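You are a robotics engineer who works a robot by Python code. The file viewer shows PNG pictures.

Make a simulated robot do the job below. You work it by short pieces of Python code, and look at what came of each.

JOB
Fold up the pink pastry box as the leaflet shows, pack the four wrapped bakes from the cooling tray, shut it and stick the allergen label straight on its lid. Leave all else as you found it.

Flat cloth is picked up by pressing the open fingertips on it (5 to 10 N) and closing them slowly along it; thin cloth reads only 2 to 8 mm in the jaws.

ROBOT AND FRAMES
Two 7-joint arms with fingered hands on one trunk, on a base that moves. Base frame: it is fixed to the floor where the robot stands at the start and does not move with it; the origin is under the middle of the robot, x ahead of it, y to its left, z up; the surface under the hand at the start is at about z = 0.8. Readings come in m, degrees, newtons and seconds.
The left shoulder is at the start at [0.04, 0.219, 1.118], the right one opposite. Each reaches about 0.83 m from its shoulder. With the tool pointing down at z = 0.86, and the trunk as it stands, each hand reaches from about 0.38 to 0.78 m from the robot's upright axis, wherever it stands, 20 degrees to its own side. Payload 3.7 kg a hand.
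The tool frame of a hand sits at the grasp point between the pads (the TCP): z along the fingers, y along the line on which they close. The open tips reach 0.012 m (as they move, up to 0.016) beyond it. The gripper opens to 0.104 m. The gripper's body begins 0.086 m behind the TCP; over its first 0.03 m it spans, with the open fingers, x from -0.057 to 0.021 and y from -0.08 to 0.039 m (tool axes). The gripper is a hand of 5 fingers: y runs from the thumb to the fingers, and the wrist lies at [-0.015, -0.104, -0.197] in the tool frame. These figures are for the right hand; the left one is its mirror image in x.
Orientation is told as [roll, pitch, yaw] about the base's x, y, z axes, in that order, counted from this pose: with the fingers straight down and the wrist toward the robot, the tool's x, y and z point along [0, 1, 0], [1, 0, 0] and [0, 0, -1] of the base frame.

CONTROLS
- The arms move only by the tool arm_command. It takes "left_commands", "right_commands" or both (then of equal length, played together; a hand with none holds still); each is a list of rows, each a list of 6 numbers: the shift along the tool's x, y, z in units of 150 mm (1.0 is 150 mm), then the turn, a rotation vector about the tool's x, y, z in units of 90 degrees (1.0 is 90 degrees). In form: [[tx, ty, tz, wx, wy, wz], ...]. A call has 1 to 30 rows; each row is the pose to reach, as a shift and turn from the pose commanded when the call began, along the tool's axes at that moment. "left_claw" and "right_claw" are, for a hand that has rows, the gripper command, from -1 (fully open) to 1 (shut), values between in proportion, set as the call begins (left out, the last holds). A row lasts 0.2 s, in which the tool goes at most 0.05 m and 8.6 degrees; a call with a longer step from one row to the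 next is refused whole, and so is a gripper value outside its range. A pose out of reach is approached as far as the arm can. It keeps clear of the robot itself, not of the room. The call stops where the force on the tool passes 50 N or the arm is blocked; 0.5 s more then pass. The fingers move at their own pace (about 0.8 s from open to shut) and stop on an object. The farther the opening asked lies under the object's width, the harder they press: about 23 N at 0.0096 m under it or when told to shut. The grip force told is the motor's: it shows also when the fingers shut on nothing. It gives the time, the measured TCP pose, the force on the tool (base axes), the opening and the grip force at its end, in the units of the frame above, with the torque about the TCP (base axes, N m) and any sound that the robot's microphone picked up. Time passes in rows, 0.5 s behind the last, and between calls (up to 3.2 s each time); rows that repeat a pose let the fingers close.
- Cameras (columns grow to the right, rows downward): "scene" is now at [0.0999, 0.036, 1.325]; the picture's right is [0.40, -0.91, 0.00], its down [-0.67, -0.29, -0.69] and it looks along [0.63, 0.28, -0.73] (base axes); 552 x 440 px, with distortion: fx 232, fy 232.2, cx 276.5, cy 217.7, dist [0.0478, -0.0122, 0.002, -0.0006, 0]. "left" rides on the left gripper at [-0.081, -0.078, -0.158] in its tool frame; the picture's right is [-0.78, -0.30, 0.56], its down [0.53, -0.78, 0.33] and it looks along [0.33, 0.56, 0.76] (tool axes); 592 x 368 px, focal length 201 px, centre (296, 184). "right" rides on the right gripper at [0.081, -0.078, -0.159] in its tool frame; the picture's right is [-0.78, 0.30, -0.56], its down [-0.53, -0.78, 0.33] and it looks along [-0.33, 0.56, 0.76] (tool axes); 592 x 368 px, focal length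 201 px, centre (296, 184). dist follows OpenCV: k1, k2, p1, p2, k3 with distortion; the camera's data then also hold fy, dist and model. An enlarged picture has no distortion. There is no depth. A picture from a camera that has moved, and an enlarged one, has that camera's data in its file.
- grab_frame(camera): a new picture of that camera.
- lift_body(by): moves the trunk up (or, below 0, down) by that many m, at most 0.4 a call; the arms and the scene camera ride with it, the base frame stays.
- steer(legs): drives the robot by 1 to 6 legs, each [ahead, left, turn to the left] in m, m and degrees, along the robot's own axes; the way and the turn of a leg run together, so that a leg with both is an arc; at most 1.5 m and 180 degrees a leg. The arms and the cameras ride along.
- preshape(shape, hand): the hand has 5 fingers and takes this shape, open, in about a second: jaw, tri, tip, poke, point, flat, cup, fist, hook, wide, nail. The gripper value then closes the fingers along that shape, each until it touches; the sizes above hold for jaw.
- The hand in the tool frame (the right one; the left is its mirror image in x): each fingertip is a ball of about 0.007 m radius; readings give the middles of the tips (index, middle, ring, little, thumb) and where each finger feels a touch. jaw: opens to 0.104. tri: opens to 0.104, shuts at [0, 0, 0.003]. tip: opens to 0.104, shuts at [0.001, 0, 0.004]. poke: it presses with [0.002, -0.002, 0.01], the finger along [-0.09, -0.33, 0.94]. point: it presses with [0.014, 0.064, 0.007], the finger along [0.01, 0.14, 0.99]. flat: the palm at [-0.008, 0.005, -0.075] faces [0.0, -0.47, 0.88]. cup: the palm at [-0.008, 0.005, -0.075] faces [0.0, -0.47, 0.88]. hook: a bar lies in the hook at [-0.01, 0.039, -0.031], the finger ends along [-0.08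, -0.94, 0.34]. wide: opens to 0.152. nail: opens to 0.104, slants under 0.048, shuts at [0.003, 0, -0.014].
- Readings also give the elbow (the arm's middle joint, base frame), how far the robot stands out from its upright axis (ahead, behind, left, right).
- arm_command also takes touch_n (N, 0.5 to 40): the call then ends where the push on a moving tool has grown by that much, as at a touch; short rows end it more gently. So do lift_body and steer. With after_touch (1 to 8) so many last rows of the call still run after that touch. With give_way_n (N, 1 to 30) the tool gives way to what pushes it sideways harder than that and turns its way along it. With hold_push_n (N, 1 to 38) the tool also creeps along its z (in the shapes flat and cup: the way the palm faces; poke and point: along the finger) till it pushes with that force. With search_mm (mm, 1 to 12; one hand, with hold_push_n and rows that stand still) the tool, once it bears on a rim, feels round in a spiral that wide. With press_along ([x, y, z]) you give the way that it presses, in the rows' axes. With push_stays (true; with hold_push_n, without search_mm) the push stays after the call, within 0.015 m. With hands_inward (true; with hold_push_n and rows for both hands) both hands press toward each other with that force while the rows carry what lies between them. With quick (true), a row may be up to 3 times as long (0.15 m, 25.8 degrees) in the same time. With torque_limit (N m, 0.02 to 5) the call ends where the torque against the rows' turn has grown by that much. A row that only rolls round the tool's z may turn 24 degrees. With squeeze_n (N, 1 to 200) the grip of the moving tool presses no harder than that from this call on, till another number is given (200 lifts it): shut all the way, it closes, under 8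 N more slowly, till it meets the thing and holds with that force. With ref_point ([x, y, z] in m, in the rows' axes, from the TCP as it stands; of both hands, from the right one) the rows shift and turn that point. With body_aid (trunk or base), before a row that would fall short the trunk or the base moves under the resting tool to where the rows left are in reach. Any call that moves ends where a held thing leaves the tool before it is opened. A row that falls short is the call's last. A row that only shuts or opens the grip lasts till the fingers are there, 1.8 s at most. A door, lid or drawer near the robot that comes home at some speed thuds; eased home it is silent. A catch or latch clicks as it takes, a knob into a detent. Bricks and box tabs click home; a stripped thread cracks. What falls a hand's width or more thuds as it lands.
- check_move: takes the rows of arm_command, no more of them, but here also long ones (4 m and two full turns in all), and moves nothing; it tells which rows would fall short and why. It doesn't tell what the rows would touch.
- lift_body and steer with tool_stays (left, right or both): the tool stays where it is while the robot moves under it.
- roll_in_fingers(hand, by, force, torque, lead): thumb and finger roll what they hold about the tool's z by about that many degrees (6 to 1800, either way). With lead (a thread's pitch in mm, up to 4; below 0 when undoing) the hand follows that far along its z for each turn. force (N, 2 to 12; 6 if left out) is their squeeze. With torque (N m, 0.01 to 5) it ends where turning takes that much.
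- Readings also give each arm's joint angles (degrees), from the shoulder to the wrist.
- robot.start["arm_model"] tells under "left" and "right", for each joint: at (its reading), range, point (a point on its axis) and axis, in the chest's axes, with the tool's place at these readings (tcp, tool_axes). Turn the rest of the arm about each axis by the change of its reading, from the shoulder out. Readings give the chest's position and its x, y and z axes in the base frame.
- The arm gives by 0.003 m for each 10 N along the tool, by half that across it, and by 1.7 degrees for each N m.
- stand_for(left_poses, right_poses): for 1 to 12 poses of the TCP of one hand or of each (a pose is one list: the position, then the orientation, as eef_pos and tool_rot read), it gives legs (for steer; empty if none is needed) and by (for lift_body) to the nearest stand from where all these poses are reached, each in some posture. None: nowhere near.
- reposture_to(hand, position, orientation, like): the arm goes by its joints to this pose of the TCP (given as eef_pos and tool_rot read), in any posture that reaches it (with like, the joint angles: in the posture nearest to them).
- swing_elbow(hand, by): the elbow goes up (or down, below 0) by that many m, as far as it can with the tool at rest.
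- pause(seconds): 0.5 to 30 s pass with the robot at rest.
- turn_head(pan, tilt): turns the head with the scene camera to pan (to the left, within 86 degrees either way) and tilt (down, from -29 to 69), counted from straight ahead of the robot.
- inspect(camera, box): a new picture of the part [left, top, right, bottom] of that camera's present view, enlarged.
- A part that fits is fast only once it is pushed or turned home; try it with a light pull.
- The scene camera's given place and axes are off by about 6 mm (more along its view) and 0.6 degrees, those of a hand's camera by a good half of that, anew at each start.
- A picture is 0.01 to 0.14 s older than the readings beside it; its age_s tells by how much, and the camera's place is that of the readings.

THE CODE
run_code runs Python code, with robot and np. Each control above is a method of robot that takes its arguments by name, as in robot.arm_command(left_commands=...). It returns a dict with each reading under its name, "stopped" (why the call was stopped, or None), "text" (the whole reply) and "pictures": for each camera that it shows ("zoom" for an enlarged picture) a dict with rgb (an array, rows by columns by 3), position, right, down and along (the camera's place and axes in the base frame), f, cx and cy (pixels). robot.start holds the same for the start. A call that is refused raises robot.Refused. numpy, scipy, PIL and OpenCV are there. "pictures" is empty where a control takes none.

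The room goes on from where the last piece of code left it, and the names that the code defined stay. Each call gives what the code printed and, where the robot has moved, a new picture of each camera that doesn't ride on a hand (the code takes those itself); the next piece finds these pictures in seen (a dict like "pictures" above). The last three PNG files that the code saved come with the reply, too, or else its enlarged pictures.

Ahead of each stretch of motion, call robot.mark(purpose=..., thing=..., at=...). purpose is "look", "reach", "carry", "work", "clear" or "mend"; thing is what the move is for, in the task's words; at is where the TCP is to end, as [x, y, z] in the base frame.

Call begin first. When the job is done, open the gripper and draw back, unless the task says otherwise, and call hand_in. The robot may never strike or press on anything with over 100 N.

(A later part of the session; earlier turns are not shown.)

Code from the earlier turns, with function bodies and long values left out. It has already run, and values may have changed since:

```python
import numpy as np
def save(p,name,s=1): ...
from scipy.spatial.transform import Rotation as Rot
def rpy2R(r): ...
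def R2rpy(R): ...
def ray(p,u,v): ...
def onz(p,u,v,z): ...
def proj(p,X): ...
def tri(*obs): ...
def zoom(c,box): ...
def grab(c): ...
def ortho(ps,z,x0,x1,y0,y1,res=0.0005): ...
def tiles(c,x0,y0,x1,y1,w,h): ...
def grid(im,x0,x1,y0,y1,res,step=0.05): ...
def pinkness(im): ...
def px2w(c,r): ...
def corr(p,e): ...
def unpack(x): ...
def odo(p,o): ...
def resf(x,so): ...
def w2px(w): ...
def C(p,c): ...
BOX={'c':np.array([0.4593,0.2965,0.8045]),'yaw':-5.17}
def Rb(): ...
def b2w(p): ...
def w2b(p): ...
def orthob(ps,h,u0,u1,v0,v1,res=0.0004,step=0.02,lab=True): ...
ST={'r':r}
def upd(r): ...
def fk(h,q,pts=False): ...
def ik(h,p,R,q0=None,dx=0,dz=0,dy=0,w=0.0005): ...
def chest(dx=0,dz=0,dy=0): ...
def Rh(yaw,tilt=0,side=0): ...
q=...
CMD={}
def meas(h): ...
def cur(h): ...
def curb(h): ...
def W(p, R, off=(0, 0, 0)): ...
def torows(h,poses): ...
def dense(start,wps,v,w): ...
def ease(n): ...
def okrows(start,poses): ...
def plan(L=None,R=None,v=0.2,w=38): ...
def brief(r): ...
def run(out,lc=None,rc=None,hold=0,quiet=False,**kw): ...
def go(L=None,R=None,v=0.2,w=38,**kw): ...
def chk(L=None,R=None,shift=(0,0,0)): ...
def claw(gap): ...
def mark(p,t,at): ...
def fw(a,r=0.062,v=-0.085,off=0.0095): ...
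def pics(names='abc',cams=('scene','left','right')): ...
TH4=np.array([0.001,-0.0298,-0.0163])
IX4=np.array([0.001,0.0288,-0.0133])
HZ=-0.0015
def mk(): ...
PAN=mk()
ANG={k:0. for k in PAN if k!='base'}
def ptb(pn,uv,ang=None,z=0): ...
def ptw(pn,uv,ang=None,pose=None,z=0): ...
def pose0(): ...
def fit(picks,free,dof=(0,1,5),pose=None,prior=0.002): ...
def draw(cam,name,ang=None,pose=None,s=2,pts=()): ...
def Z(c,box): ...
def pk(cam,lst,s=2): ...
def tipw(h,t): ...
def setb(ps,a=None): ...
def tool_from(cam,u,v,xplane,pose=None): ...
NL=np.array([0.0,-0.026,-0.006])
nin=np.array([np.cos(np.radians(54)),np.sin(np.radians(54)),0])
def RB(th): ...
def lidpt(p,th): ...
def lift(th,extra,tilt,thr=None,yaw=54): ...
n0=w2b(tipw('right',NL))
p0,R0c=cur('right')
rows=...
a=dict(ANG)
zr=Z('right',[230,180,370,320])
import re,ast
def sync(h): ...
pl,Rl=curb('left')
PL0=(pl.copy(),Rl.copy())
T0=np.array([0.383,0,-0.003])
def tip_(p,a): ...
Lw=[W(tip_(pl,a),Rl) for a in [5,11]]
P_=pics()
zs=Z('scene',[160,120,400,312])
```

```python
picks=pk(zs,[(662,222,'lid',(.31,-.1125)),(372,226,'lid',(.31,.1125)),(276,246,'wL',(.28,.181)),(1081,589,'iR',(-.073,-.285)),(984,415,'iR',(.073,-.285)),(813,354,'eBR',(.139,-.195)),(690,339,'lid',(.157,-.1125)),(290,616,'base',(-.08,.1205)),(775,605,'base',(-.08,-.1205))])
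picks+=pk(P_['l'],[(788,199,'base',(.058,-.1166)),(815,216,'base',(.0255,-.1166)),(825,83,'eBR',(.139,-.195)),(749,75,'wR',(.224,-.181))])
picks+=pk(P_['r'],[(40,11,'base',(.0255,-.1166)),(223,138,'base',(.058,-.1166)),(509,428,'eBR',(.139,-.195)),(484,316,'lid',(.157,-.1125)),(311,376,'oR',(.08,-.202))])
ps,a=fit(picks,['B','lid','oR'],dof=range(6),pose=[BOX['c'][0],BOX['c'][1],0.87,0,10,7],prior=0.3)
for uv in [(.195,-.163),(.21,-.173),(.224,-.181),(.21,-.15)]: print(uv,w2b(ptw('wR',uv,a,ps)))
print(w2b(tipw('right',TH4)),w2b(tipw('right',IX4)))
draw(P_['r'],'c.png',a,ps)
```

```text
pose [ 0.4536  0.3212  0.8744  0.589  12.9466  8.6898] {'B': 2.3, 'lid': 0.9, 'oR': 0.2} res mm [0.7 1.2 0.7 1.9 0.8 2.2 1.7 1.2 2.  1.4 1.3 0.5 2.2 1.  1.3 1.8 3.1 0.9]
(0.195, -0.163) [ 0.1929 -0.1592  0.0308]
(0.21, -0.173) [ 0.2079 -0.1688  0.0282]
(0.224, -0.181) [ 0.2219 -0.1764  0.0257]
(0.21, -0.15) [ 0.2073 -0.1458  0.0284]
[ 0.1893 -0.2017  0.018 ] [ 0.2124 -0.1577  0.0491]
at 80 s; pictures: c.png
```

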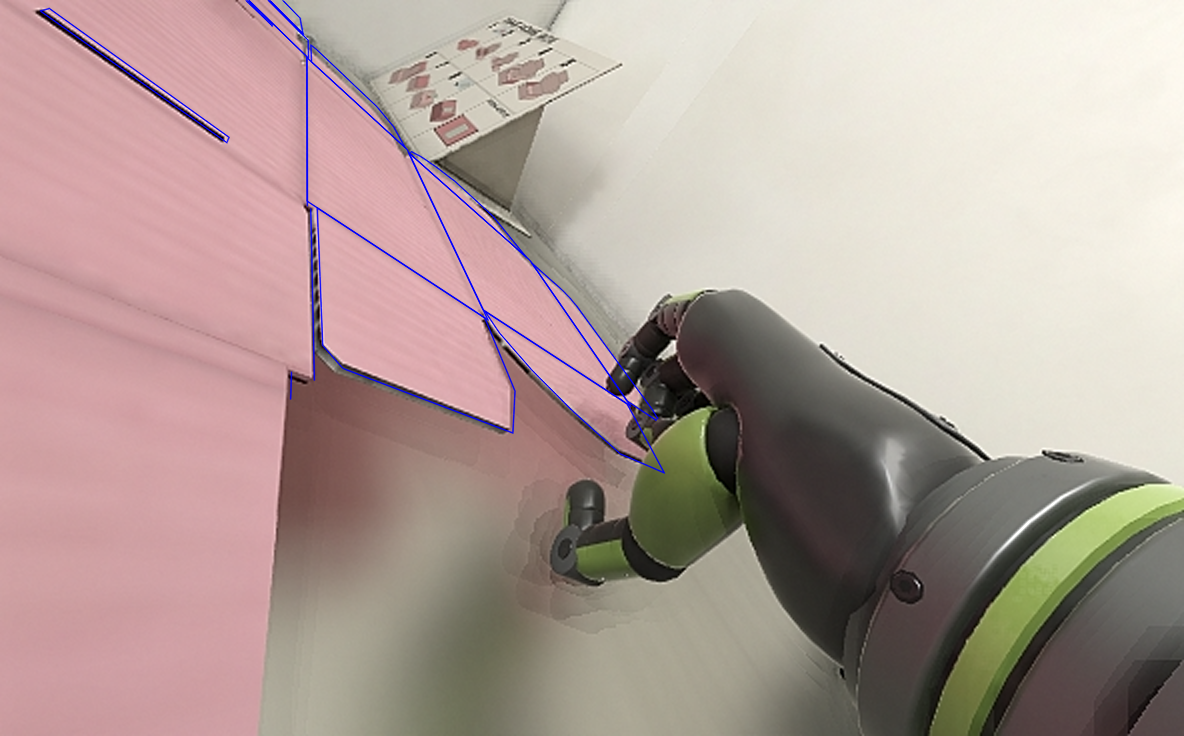

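```python
sync('right');sync('left')
Rw=Rh(56,35)
wp=[W([0.186,-0.181,0.0145],Rh(58,35),TH4),W([0.204,-0.151,0.0145],Rw,TH4)]
chk(R=wp)
mark('reach','lid wing of the box: thumb under it',wp[-1][0])
r=go(R=wp,v=0.06)
print(w2b(tipw('right',TH4)))
save(Z('right',[230,150,400,320]),'c.png',2)
sync('left')
pl,Rl=PL0
Lw=[W(tip_(pl,5),Rl),W(pl+[0.002,0,0.001],Rl)]
mark('carry','pink pastry box: set its front down',Lw[-1][0])
r=go(L=Lw,v=0.09)
P_={}
save(Z('right',[230,150,400,320]),'b.png',2)
zs=Z('scene',[160,120,400,312]);save(zs,'a.png',2)
```

```text
every row is in reach
right fingertips at the last pose, as now bent (base frame): [[0.699, 0.242, 0.85], [0.687, 0.197, 0.858], [0.698, 0.183, 0.864], [0.706, 0.174, 0.868], [0.677, 0.199, 0.818]]
t=81.4 stopped=None
 l p=[-0.0639  0.0331  0.1409] rpy=[-0.   1.  -0.2] F=[-0.1  0.4 -0.3] gap=0.0003 gf=13.7 q=[  58   21  -67  130   31 -115   80]
 r p=[ 0.2238 -0.1225  0.0168] rpy=[  0.4 -34.6  56.1] F=[0.4 0.1 0.6] gap=0.0446 gf=0.1 q=[ 48  12 -13  35  91 -58 -87]
 # left_touch: [[-0.0063, -0.0066, 0.0019], [0.0098, -0.0062, 0.0026], [0.0269, -0.0067, -0.0007], -, [-0.0008, -0.0088, 0.0026]]
 # right_touch: [-, -, -, -, [-0.0012, -0.0562, -0.0129]]
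 # right joints allow a turn about the tool's z of: [170.0, -10.0]
[ 0.2042 -0.1501  0.0133]
t=83.0 stopped=None
 l p=[-0.0761  0.0338  0.059 ] rpy=[0.4 0.3 0. ] F=[0.5 0.1 1.6] gap=0.0003 gf=14.0 q=[  56   25  -83  127   22 -104   88]
 r p=[ 0.2243 -0.1227  0.0172] rpy=[  0.2 -34.6  55.8] F=[-0.6  0.6 -0.4] gap=0.0449 gf=0.0 q=[ 48  12 -13  34  91 -58 -88]
 # left_touch: [[-0.0071, -0.0057, 0.003], [0.0097, -0.0061, 0.0036], [0.0264, -0.0066, -0.0003], -, [-0.0011, -0.0087, 0.0019]]
 # right_touch: [-, -, -, -, [0.002, -0.0261, -0.0216]]
 # left joints allow a turn about the tool's z of: [260.0, -70.0]
at 83 s; pictures: scene, c.png, b.png, a.png
```

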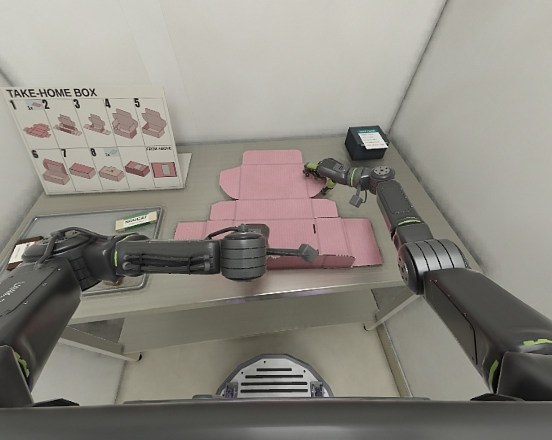

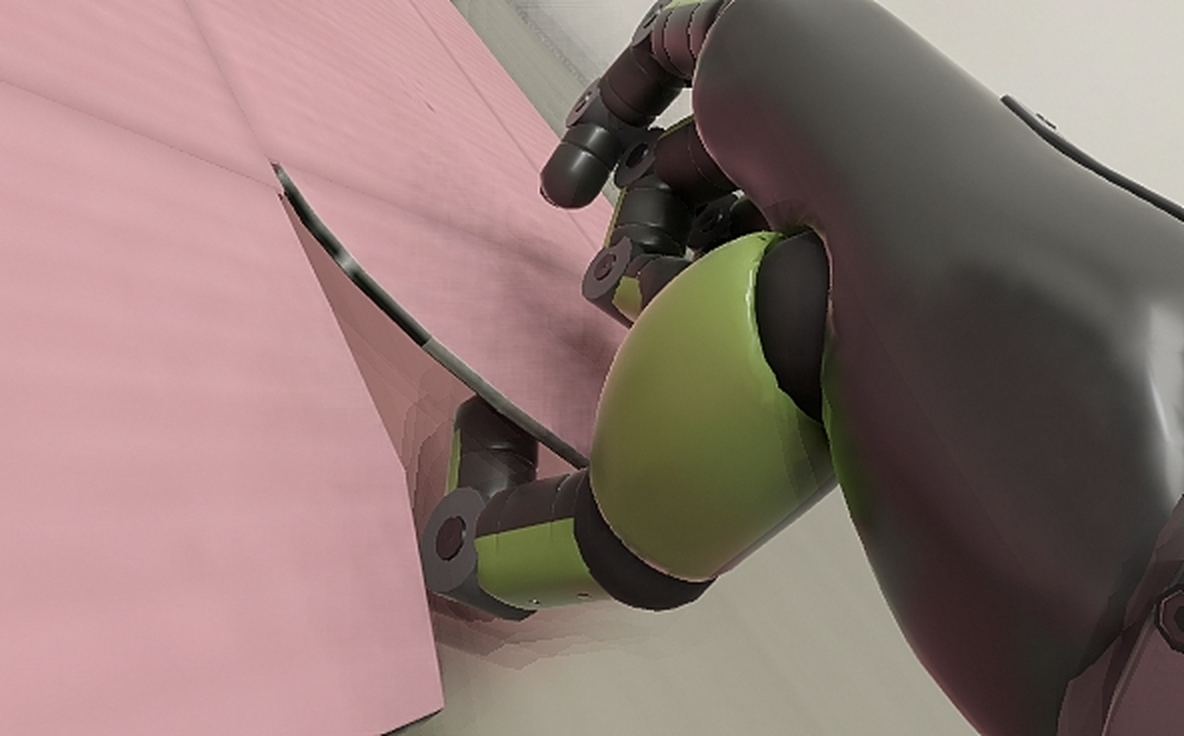

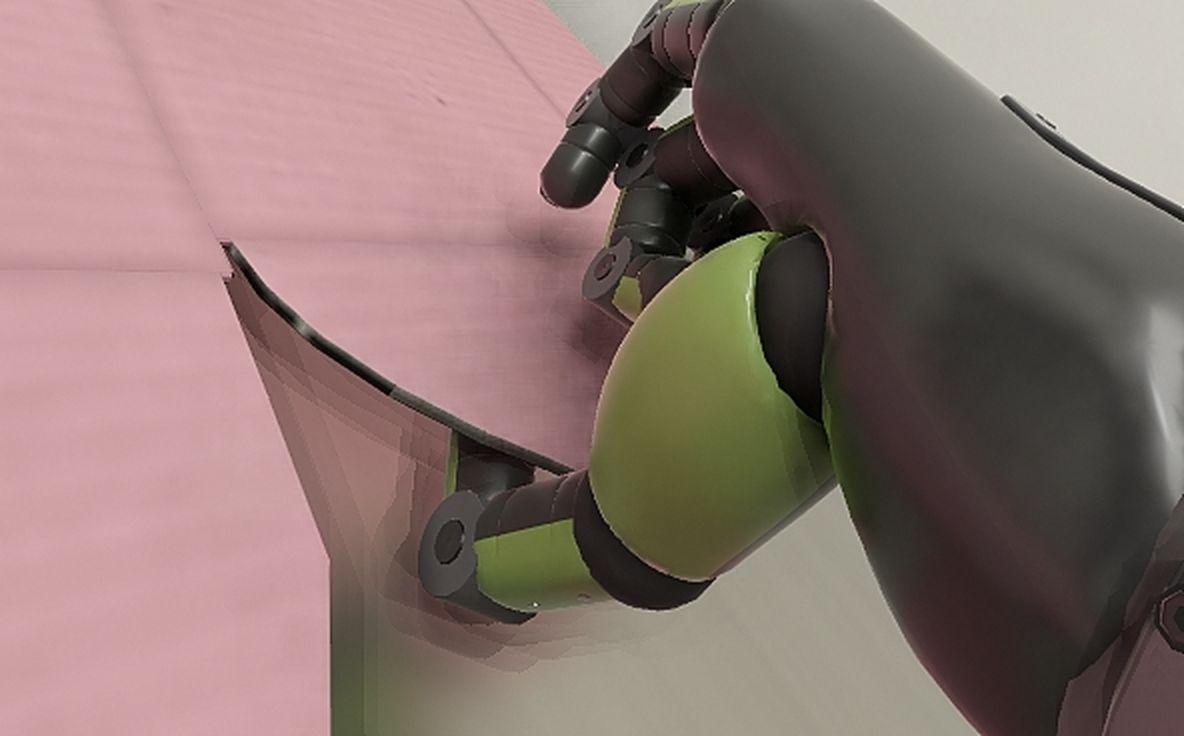

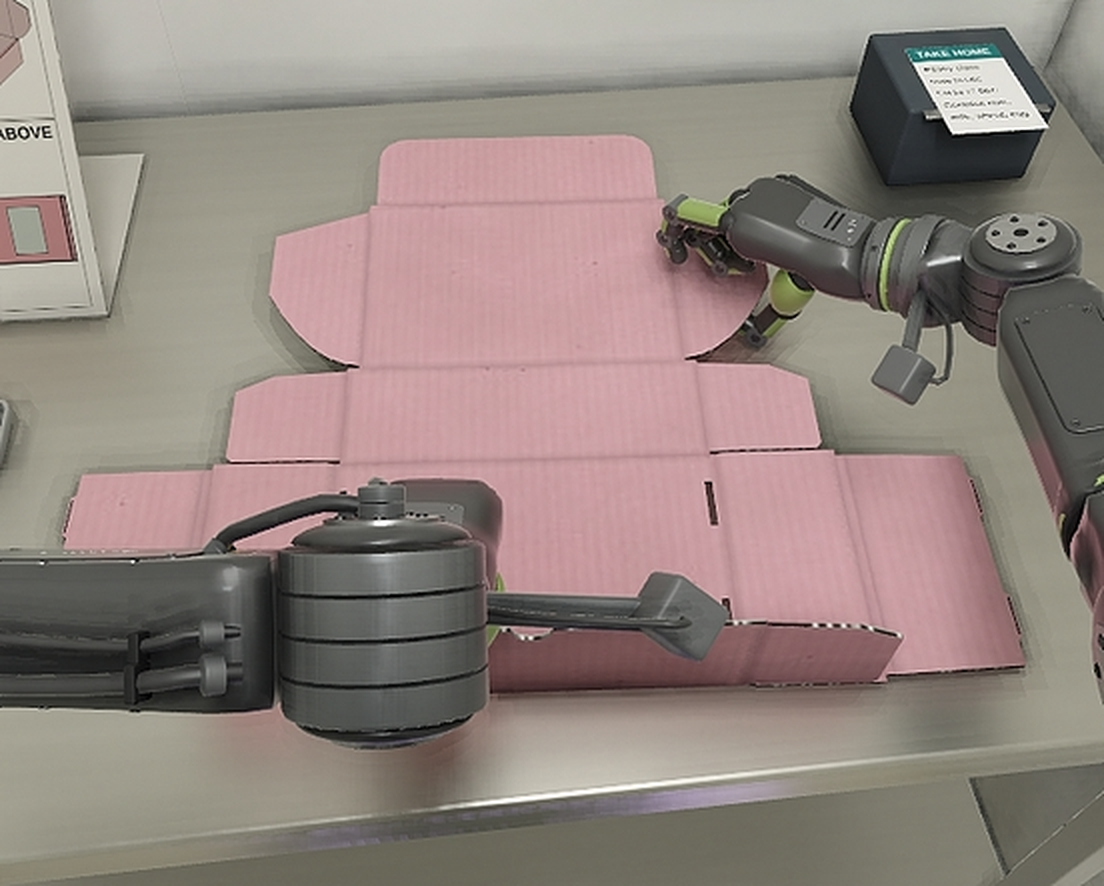

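```python
sync('left')
pl,Rl=curb('left')
mark('reach','pink pastry box: hold its floor down',b2w([-0.002,0.01,0.01]))
p0=cur('left')
rows=[p0,W(pl+[0,0,0.004],Rl)]+[W(p,R_) for p,R_ in [(pl+[0,0,0.02],Rl),(pl+[0.002,0,0.038],Rl),(pl+[0.02,-0.003,0.045],Rh(-5)),([-0.032,0.025,0.102],Rh(-12)),([-0.008,0.018,0.09],Rh(-19)),([-0.002,0.012,0.062],Rh(-26)),([-0.002,0.01,0.037],Rh(-30)),([-0.002,0.01,0.024],Rh(-30))]]
r=run({'left':rows},lc=claw(0.075),squeeze_n=200)
sync('left')
mark('work','pink pastry box: hold down',b2w([-0.002,0.01,0.008]))
r=run({'left':[W([-0.002,0.01,z],Rh(-30)) for z in [0.017,0.012,0.011,0.011]]},hold_push_n=24,push_stays=True)
P_=pics()
zs=Z('scene',[160,120,400,312]);save(zs,'a.png',2)
```

```text
t=86.2 stopped=None
 l p=[-0.0017  0.0132  0.0255] rpy=[  0.    0.  -29.9] F=[-0.  -0.2 -0.1] gap=0.0765 gf=0.1 q=[ 58  30 -82 110  32 -67  54]
 r p=[ 0.2246 -0.1226  0.0174] rpy=[  0.3 -34.6  55.8] F=[-0.4 -0.7  0.1] gap=0.0444 gf=0.1 q=[ 48  12 -13  34  91 -58 -88]
 # right_touch: [-, -, -, -, [0.0023, -0.0265, -0.021]]
 # left joints allow a turn about the tool's z of: [200.0, -130.0]
t=87.5 stopped=None
 l p=[0.0003 0.0103 0.0109] rpy=[ -0.1  -0.6 -29.7] F=[-1.3  2.4 24.4] gap=0.0723 gf=0.1 q=[ 56  29 -82 108  30 -65  54]
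 r p=[ 0.2213 -0.1224  0.0186] rpy=[  0.2 -34.8  56.1] F=[ 1.2 -1.2 -2.2] gap=0.0445 gf=0.1 q=[ 49  11 -13  34  91 -58 -89]
 # left_still pressing with: 24
 # left_touch: [-, [0.0092, 0.0423, 0.0103], -, -, [-0.0047, -0.0528, 0.01]]
 # right_touch: [-, -, -, -, [0.0017, -0.0258, -0.0198]]
 # left joints allow a turn about the tool's z of: [200.0, -130.0]
at 88 s; pictures: scene, b.png, c.png, a.png
```

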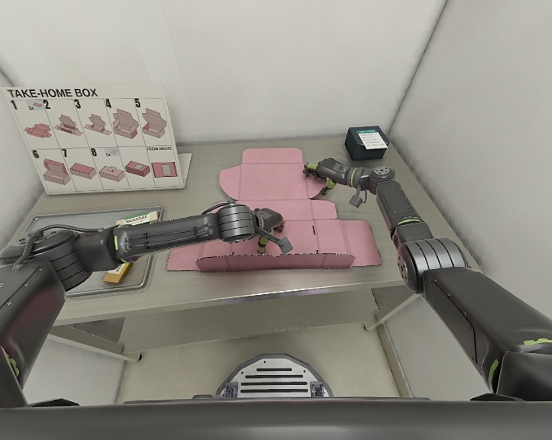

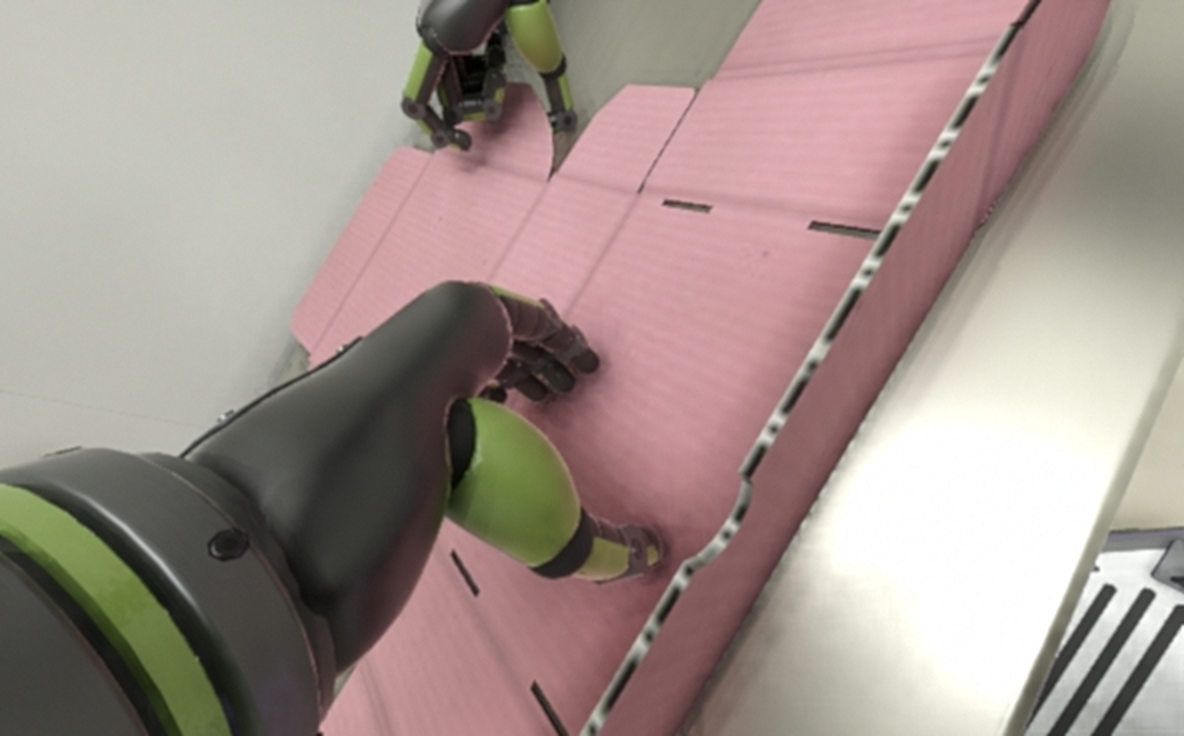

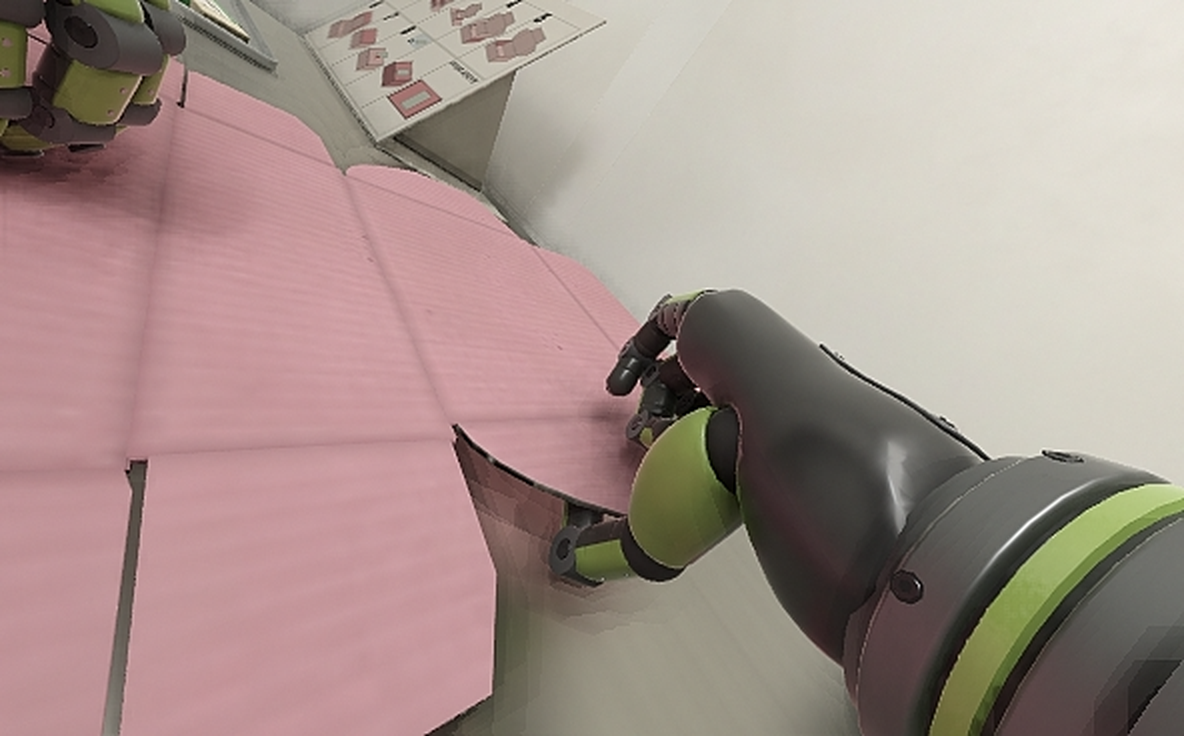

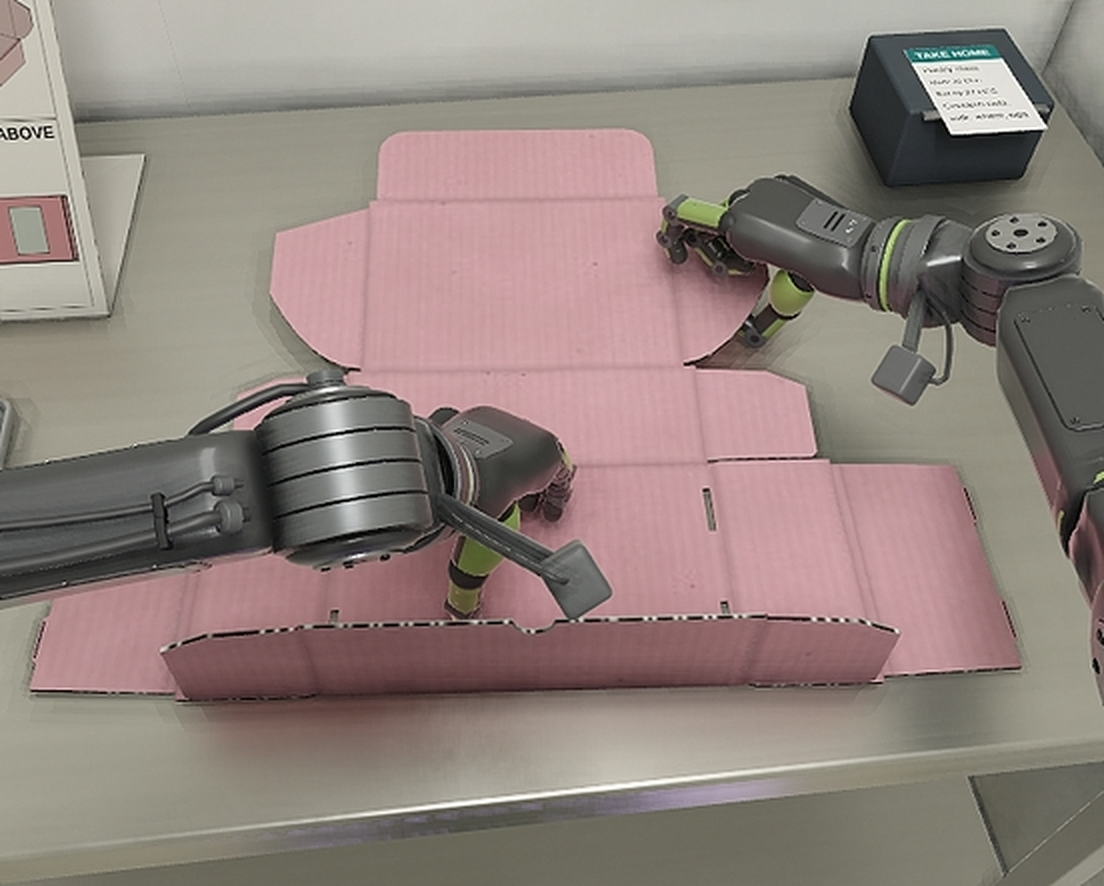

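```python
picks=pk(zs,[(665,198,'lid',(.31,-.1125)),(370,201,'lid',(.31,.1125)),(276,232,'wL',(.28,.181)),(1020,666,'iR',(-.073,-.285)),(957,466,'iR',(.073,-.285)),(31,690,'iL',(-.073,.285)),(805,385,'eBR',(.139,-.195)),(684,365,'lid',(.157,-.1125)),(706,488,'base',(.058,-.1166)),(513,621,'F',(-.157,.01)),(553,621,'F',(-.157,-.01))])
picks+=pk(P_['l'],[(663,202,'base',(.058,-.1166)),(711,208,'base',(.0255,-.1166)),(627,86,'eBR',(.139,-.195)),(453,552,'base',(.058,.1166)),(534,683,'base',(-.0255,.1166))])
picks+=pk(P_['r'],[(494,692,'eBR',(.139,-.195)),(455,425,'lid',(.157,-.1125))])
ps,a=fit(picks,['B','lid','F'],prior=0.1);setb(ps,a)
# hand models (right hand; left mirrors x): list of (name,a,b,r)
WR=[('hand',(-.017,.018,-.085),(-.017,-.04,-.135),.03),('handI',(.008,.025,-.08),(.002,-.035,-.13),.016),('handL',(-.043,.018,-.085),(-.035,-.035,-.13),.016),
    ('cuff',(-.015,-.05,-.14),(-.015,-.075,-.175),.036),('wrist',(-.04,-.083,-.228),(.01,-.083,-.228),.047),('cam',(.085,-.086,-.172),(.085,-.086,-.172),.024),('camarm',(.02,-.075,-.18),(.085,-.086,-.172),.01)]
def nailm():
    return WR+[('thD',(.001,-.030,-.0165),(.001,-.052,-.024),.0075),('thP',(.001,-.052,-.024),(.001,-.047,-.057),.009),('thenar',(.002,-.04,-.066),(.002,-.028,-.085),.016),
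    ('ixD',(.001,.029,-.014),(.001,.044,-.02),.008),('ixM',(.001,.044,-.02),(.002,.056,-.043),.008),('ixP',(.002,.056,-.043),(.005,.033,-.076),.009),
    ('mid',(-.009,.002,-.034),(-.009,.03,-.034),.008),('ring',(-.025,.0,-.042),(-.025,.028,-.04),.008),('lit',(-.038,-.003,-.05),(-.04,.02,-.048),.008)]
def jawm(g):
    y=g/2+0.007
    return WR+[('thD',(0,-y,.003),(0,-.85*y-.008,-.02),.008),('thP',(0,-.85*y-.008,-.02),(0,-.55*y-.014,-.052),.009),('thenar',(.002,-.5*y-.014,-.062),(.002,-.025,-.085),.016)]+\
    [(n,a_,b_,.008) for nn,x,dz in [('ix',.006,0),('mi',-.011,0),('ri',-.028,-.004),('li',-.043,-.018)] for n,a_,b_ in [(nn+'D',(x,y,.004+dz),(x,.75*y+.022,-.033+dz*.6)),(nn+'P',(x,.75*y+.022,-.033+dz*.6),(x,.033,-.076))]]
from matplotlib.path import Path as MP
def panel_frames(ang):
    out={}
    for pn in PAN:
        o=ptb(pn,(0,0),ang,HZ);out[pn]=(o,np.stack([ptb(pn,(1,0),ang,HZ)-o,ptb(pn,(0,1),ang,HZ)-o],1),np.array(PAN[pn][3]))
    return out
def pdist(X,fr):
    o,A,poly=fr;d=X-o;q=d@A;n=d@np.cross(A[:,0],A[:,1])
    a_=poly;b_=np.roll(poly,-1,0);e=b_-a_
    t=np.clip(((q[:,None]-a_)*e).sum(2)/(e*e).sum(1),0,1)
    dd=np.linalg.norm(q[:,None]-a_-t[...,None]*e,axis=2).min(1)
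    dd[MP(poly).contains_points(q)]=0
    return np.hypot(dd,n)-0.0015
def handpts(model,pose,h):
    p,R_=w2b(pose[0]),Rb().T@pose[1];m=np.array([1 if h=='right' else -1,1,1])
    X=[];rad=[];nm=[]
    for n,a_,b_,r_ in model:
        k=max(1,int(np.linalg.norm(np.subtract(a_,b_))/0.006)+1)
        for s in np.linspace(0,1,k): X.append(p+R_@((np.array(a_)+(np.array(b_)-a_)*s)*m));rad.append(r_);nm.append(n)
    return np.array(X),np.array(rad),nm
def clear(model,pose,h,ang=None,thr=0.012,other=None,skip=()):
    X,rad,nm=handpts(model,pose,h);fr=panel_frames({**ANG,**(ang or {})});res={}
    D={pn:pdist(X,f)-rad for pn,f in fr.items()};D['table']=X[:,2]+0.003-rad
    if other is not None:
        Y,r2,n2=other;D['other']=(np.linalg.norm(X[:,None]-Y,axis=2)-r2).min(1)-rad
    for pn,d in D.items():
        if pn in skip: continue
        for i in np.where(d<(thr if pn!='other' else 0.03))[0]:
            k=nm[i]+'/'+pn;res[k]=min(res.get(k,999),int(round(d[i]*1000)))
    return res
print(clear(nailm(),meas('right'),'right'))
tb=w2b(tipw('right',TH4));tf=lidpt(tb,-ANG['B']);print(tb,tf)
Lh=handpts(jawm(0.073),meas('left'),'left')
def s1(th,thr,yaw,tilt): return W(lidpt([0.205,-0.151,-0.0105],th),RB(thr)@Rh(yaw,tilt),TH4)
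S1p=[(15,3,56,35),(25,12,56,34),(40,25,56,33),(55,37,57,33),(70,48,58,34),(82,56,60,35)]
q=None
for s in S1p:
    ps_=s1(*s);q,e,ae,Pj=ik('right',*ps_,q0=q)
    print(s,clear(nailm(),ps_,'right',{'B':s[0],'lid':3},other=Lh),q.round(),round(e,3),w2b(Pj[3]).round(2),clear(jawm(.073),meas('left'),'left',{'B':s[0],'lid':5},skip=['base','table']))
chk(R=[s1(*s) for s in S1p])
```

```text
pose [0.4542 0.3215 0.8035 0.     0.     8.4756] {'B': 8.5, 'lid': 1.1, 'F': 89.9} res mm [0.9 0.1 1.2 1.6 1.2 0.9 0.3 0.6 0.9 0.5 0.3 1.2 2.  1.2 1.2 1.5 0.9 1. ]
Traceback (most recent call last):
  File "code49", line 17, in <module>
    from matplotlib.path import Path as MP
ModuleNotFoundError: No module named 'matplotlib'
at 88 s; pictures: none, as the robot has not moved
```

```python
def panel_frames(ang):
    out={}
    for pn in PAN:
        o=ptb(pn,(0,0),ang,HZ);out[pn]=(o,np.stack([ptb(pn,(1,0),ang,HZ)-o,ptb(pn,(0,1),ang,HZ)-o],1),np.array(PAN[pn][3]))
    return out
def pdist(X,fr):
    o,A,poly=fr;d=X-o;q=d@A;n=d@np.cross(A[:,0],A[:,1])
    a_=poly;b_=np.roll(poly,-1,0);e=b_-a_
    t=np.clip(((q[:,None]-a_)*e).sum(2)/(e*e).sum(1),0,1)
    dd=np.linalg.norm(q[:,None]-a_-t[...,None]*e,axis=2).min(1)
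    cr=((a_[:,1]>q[:,None,1])!=(b_[:,1]>q[:,None,1]))&(q[:,None,0]<a_[:,0]+e[:,0]*(q[:,None,1]-a_[:,1])/(e[:,1]+1e-12))
    dd[cr.sum(1)%2==1]=0
    return np.hypot(dd,n)-0.0015
def handpts(model,pose,h):
    p,R_=w2b(pose[0]),Rb().T@pose[1];m=np.array([1 if h=='right' else -1,1,1])
    X=[];rad=[];nm=[]
    for n,a_,b_,r_ in model:
        k=max(1,int(np.linalg.norm(np.subtract(a_,b_))/0.006)+1)
        for s in np.linspace(0,1,k): X.append(p+R_@((np.array(a_)+(np.array(b_)-a_)*s)*m));rad.append(r_);nm.append(n)
    return np.array(X),np.array(rad),nm
def clear(model,pose,h,ang=None,thr=0.012,other=None,skip=()):
    X,rad,nm=handpts(model,pose,h);fr=panel_frames({**ANG,**(ang or {})});res={}
    D={pn:pdist(X,f)-rad for pn,f in fr.items()};D['table']=X[:,2]+0.003-rad
    if other is not None:
        Y,r2,n2=other;D['other']=(np.linalg.norm(X[:,None]-Y,axis=2)-r2).min(1)-rad
    for pn,d in D.items():
        if pn in skip: continue
        for i in np.where(d<(thr if pn!='other' else 0.03))[0]:
            k=nm[i]+'/'+pn;res[k]=min(res.get(k,999),int(round(d[i]*1000)))
    return res
print(clear(nailm(),meas('right'),'right'))
tb=w2b(tipw('right',TH4));tf=lidpt(tb,-ANG['B']);print(tb,tf)
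Lh=handpts(jawm(0.073),meas('left'),'left')
def s1(th,thr,yaw,tilt): return W(lidpt([0.203,-0.152,-0.0075],th),RB(thr)@Rh(yaw,tilt),TH4)
S1p=[(15,5,55,35),(25,14,55,34),(40,27,55,33),(55,39,56,33),(70,50,58,34),(82,58,60,35)]
q=None
for s in S1p:
    ps_=s1(*s);q,e,ae,Pj=ik('right',*ps_,q0=q)
    print(s,clear(nailm(),ps_,'right',{'B':s[0],'lid':3},other=Lh),q.round(),round(e,3),w2b(Pj[3]).round(2),clear(jawm(.073),meas('left'),'left',{'B':s[0],'lid':5},skip=['base','table']))
chk(R=[s1(*s) for s in S1p])
```

```text
{'thD/wR': -7, 'thP/wR': 3, 'thD/table': 4, 'thP/table': 3}
[ 0.1997 -0.1535  0.015 ] [ 0.2008 -0.1535 -0.0031]
(15, 5, 55, 35) {'ixD/lid': 7, 'thD/wR': -1, 'thP/wR': 3, 'ixD/wR': 7, 'mid/wR': 10, 'thP/table': 11} [ 46.  12. -12.  39.  92. -57. -92.] 0.0 [-0.18 -0.27  0.17] {}
(25, 14, 55, 34) {'ixD/lid': 5, 'thD/wR': -1, 'thP/wR': 2, 'ixD/wR': 5, 'mid/wR': 9} [ 40.  13. -10.  52.  93. -55. -94.] 0.0 [-0.2  -0.28  0.15] {}
(40, 27, 55, 33) {'ixD/lid': 3, 'thD/wR': -1, 'thP/wR': 2, 'ixD/wR': 3, 'mid/wR': 8, 'ring/wR': 11} [  32.   13.   -6.   65.   95.  -53. -101.] 0.0 [-0.24 -0.28  0.12] {}
(55, 39, 56, 33) {'ixD/lid': 1, 'thD/wR': -1, 'thP/wR': 2, 'ixD/wR': 2, 'mid/wR': 7, 'ring/wR': 9, 'lit/wR': 11} [  25.   12.   -2.   75.   99.  -54. -112.] 0.0 [-0.27 -0.28  0.1 ] {}
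(70, 50, 58, 34) {'ixD/lid': 0, 'ixM/lid': 11, 'thD/wR': -1, 'thP/wR': 2, 'ixD/wR': 1, 'mid/wR': 5, 'ring/wR': 6, 'lit/wR': 8} [  20.   11.    2.   81.  105.  -58. -124.] 0.0 [-0.29 -0.27  0.09] {}
(82, 58, 60, 35) {'ixD/lid': -1, 'ixM/lid': 9, 'thD/wR': -1, 'thP/wR': 1, 'ixD/wR': 0, 'mid/wR': 4, 'ring/wR': 4, 'lit/wR': 4} [  16.   10.    4.   85.  108.  -63. -133.] 0.0 [-0.31 -0.27  0.08] {'liD/B': 6, 'liP/B': 6}
every row is in reach
right fingertips at the last pose, as now bent (base frame): [[0.558, 0.227, 0.962], [0.55, 0.181, 0.955], [0.553, 0.166, 0.966], [0.554, 0.157, 0.975], [0.579, 0.187, 0.924]]
at 88 s; pictures: scene
```

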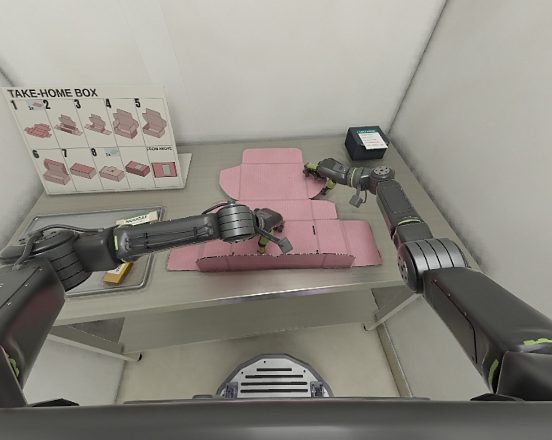

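```python
sync('right')
def s1(th,thr,yaw,tilt): return W(lidpt([0.201,-0.1525,-0.006],th),RB(thr)@Rh(yaw,tilt),TH4)
wp=[s1(*s) for s in S1p]
mark('work','back wall of the box: fold up',wp[-1][0])
r=go(R=wp,v=0.07,w=22)
P_=pics()
zs=Z('scene',[160,80,420,288]);save(zs,'a.png',2)
```

```text
t=90.8 stopped=None
 l p=[0.0002 0.0141 0.0117] rpy=[ -0.2  -0.8 -31.4] F=[-5.4  5.2 23.3] gap=0.0754 gf=0.1 q=[ 56  30 -82 108  30 -65  54]
 r p=[ 0.1049 -0.1219  0.1355] rpy=[-75.7 -40.5 110.7] F=[ 2.2 -2.1 -1.6] gap=0.0444 gf=0.0 q=[  14   13    1   86  113  -60 -135]
 # left_still pressing with: 24
 # left_touch: [-, [0.0097, 0.0458, 0.0119], -, -, [-0.0033, -0.0508, 0.0115]]
 # right_touch: [-, -, -, -, [0.004, -0.0258, -0.0188]]
 # right joints allow a turn about the tool's z of: [140.0, -270.0]
at 91 s; pictures: scene, b.png, c.png, a.png
```

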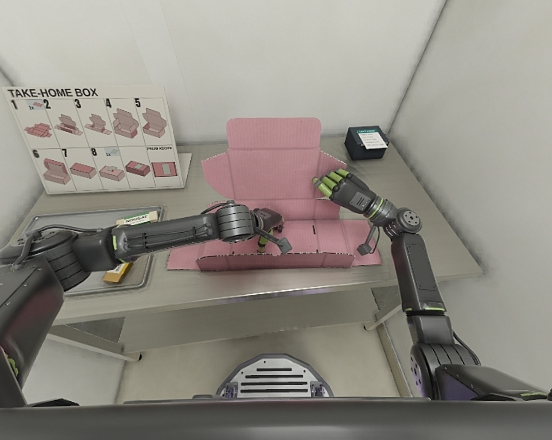

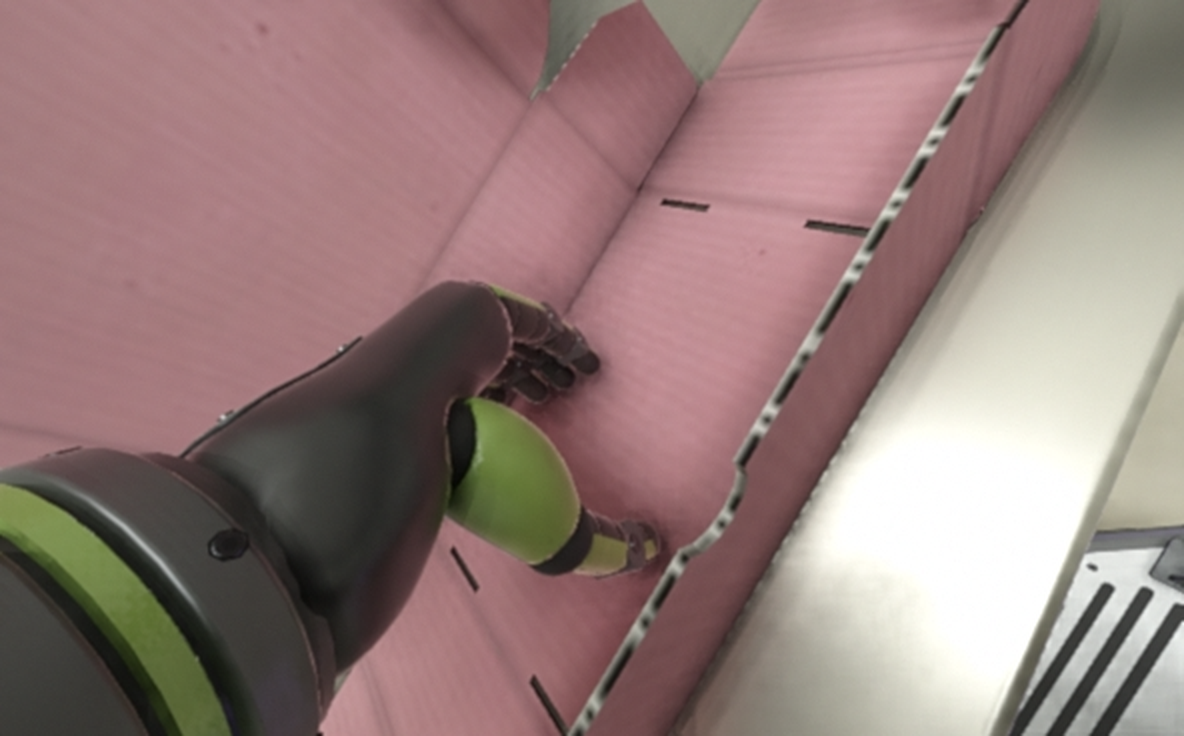

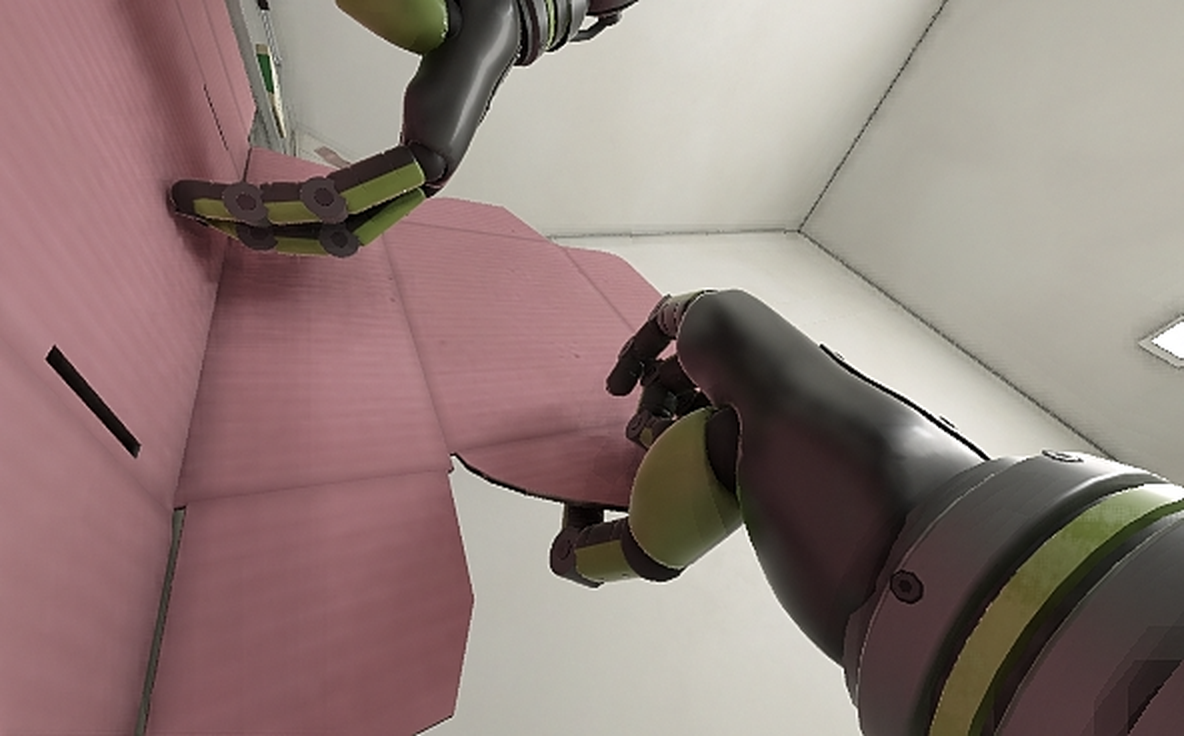

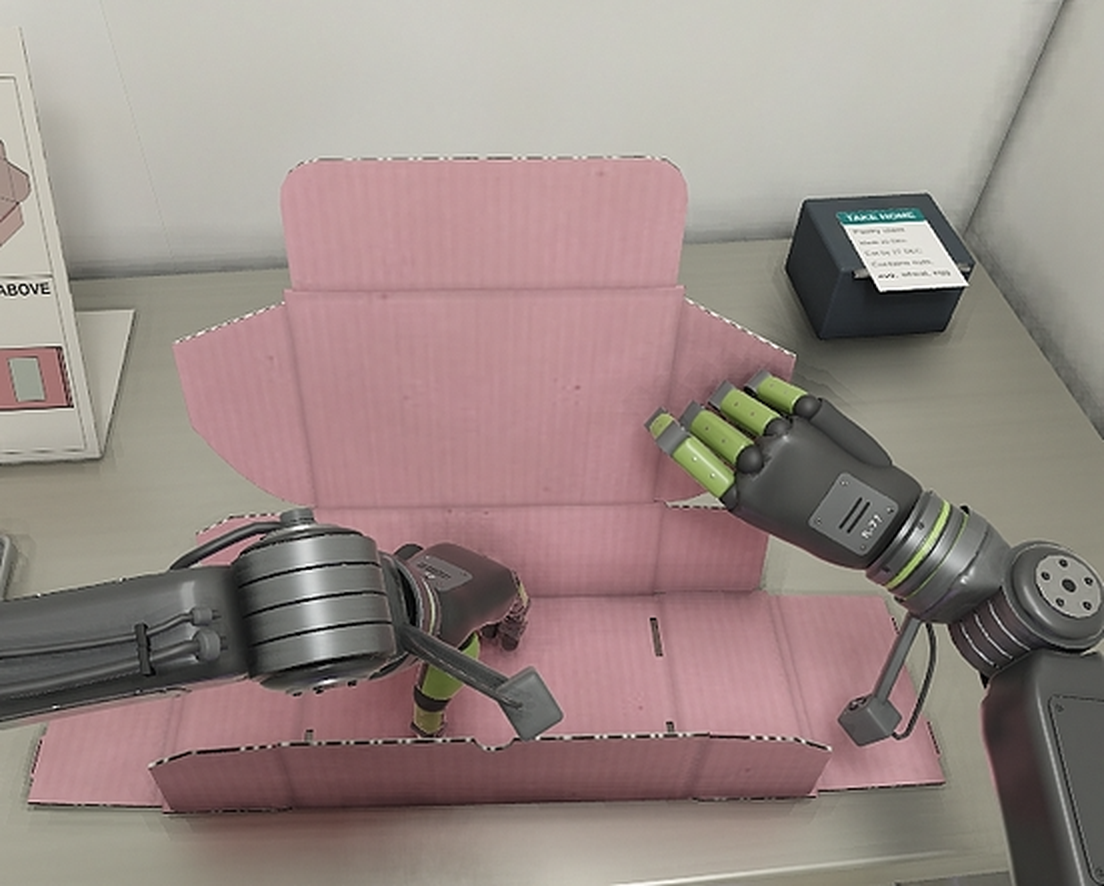

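```python
picks=pk(zs,[(684,287,'lid',(.31,-.1125)),(286,291,'lid',(.31,.1125)),(174,344,'wL',(.28,.181)),(795,357,'wR',(.28,-.181)),(943,783,'iR',(-.073,-.285)),(29,803,'iL',(-.073,.285)),(668,503,'B',(.157,-.1205)),(653,618,'base',(.058,-.1166)),(477,740,'F',(-.157,.01)),(512,740,'F',(-.157,-.01))])
picks+=pk(P_['l'],[(661,201,'base',(.058,-.1166)),(709,207,'base',(.0255,-.1166)),(640,2,'eBR',(.139,-.195)),(453,549,'base',(.058,.1166)),(533,678,'base',(-.0255,.1166))])
picks+=pk(P_['r'],[(453,715,'eBR',(.139,-.195)),(452,455,'lid',(.157,-.1125)),(138,452,'base',(.058,-.1166)),(51,353,'base',(.0255,-.1166))])
ANG['B']=72
ps,a=fit(picks,['B','lid','F','wR'],prior=0.02);setb(ps,a)
draw(zs,'a.png')
```

```text
pose [0.4527 0.3215 0.8035 0.     0.     8.3512] {'B': 74.5, 'lid': 3.5, 'F': 90.6, 'wR': 21.9} res mm [1.7 1.3 0.3 1.7 2.3 2.1 2.8 1.6 1.2 0.7 0.8 1.6 1.9 1.6 1.6 2.  1.9 1.8 1.7]
at 91 s; pictures: a.png
```

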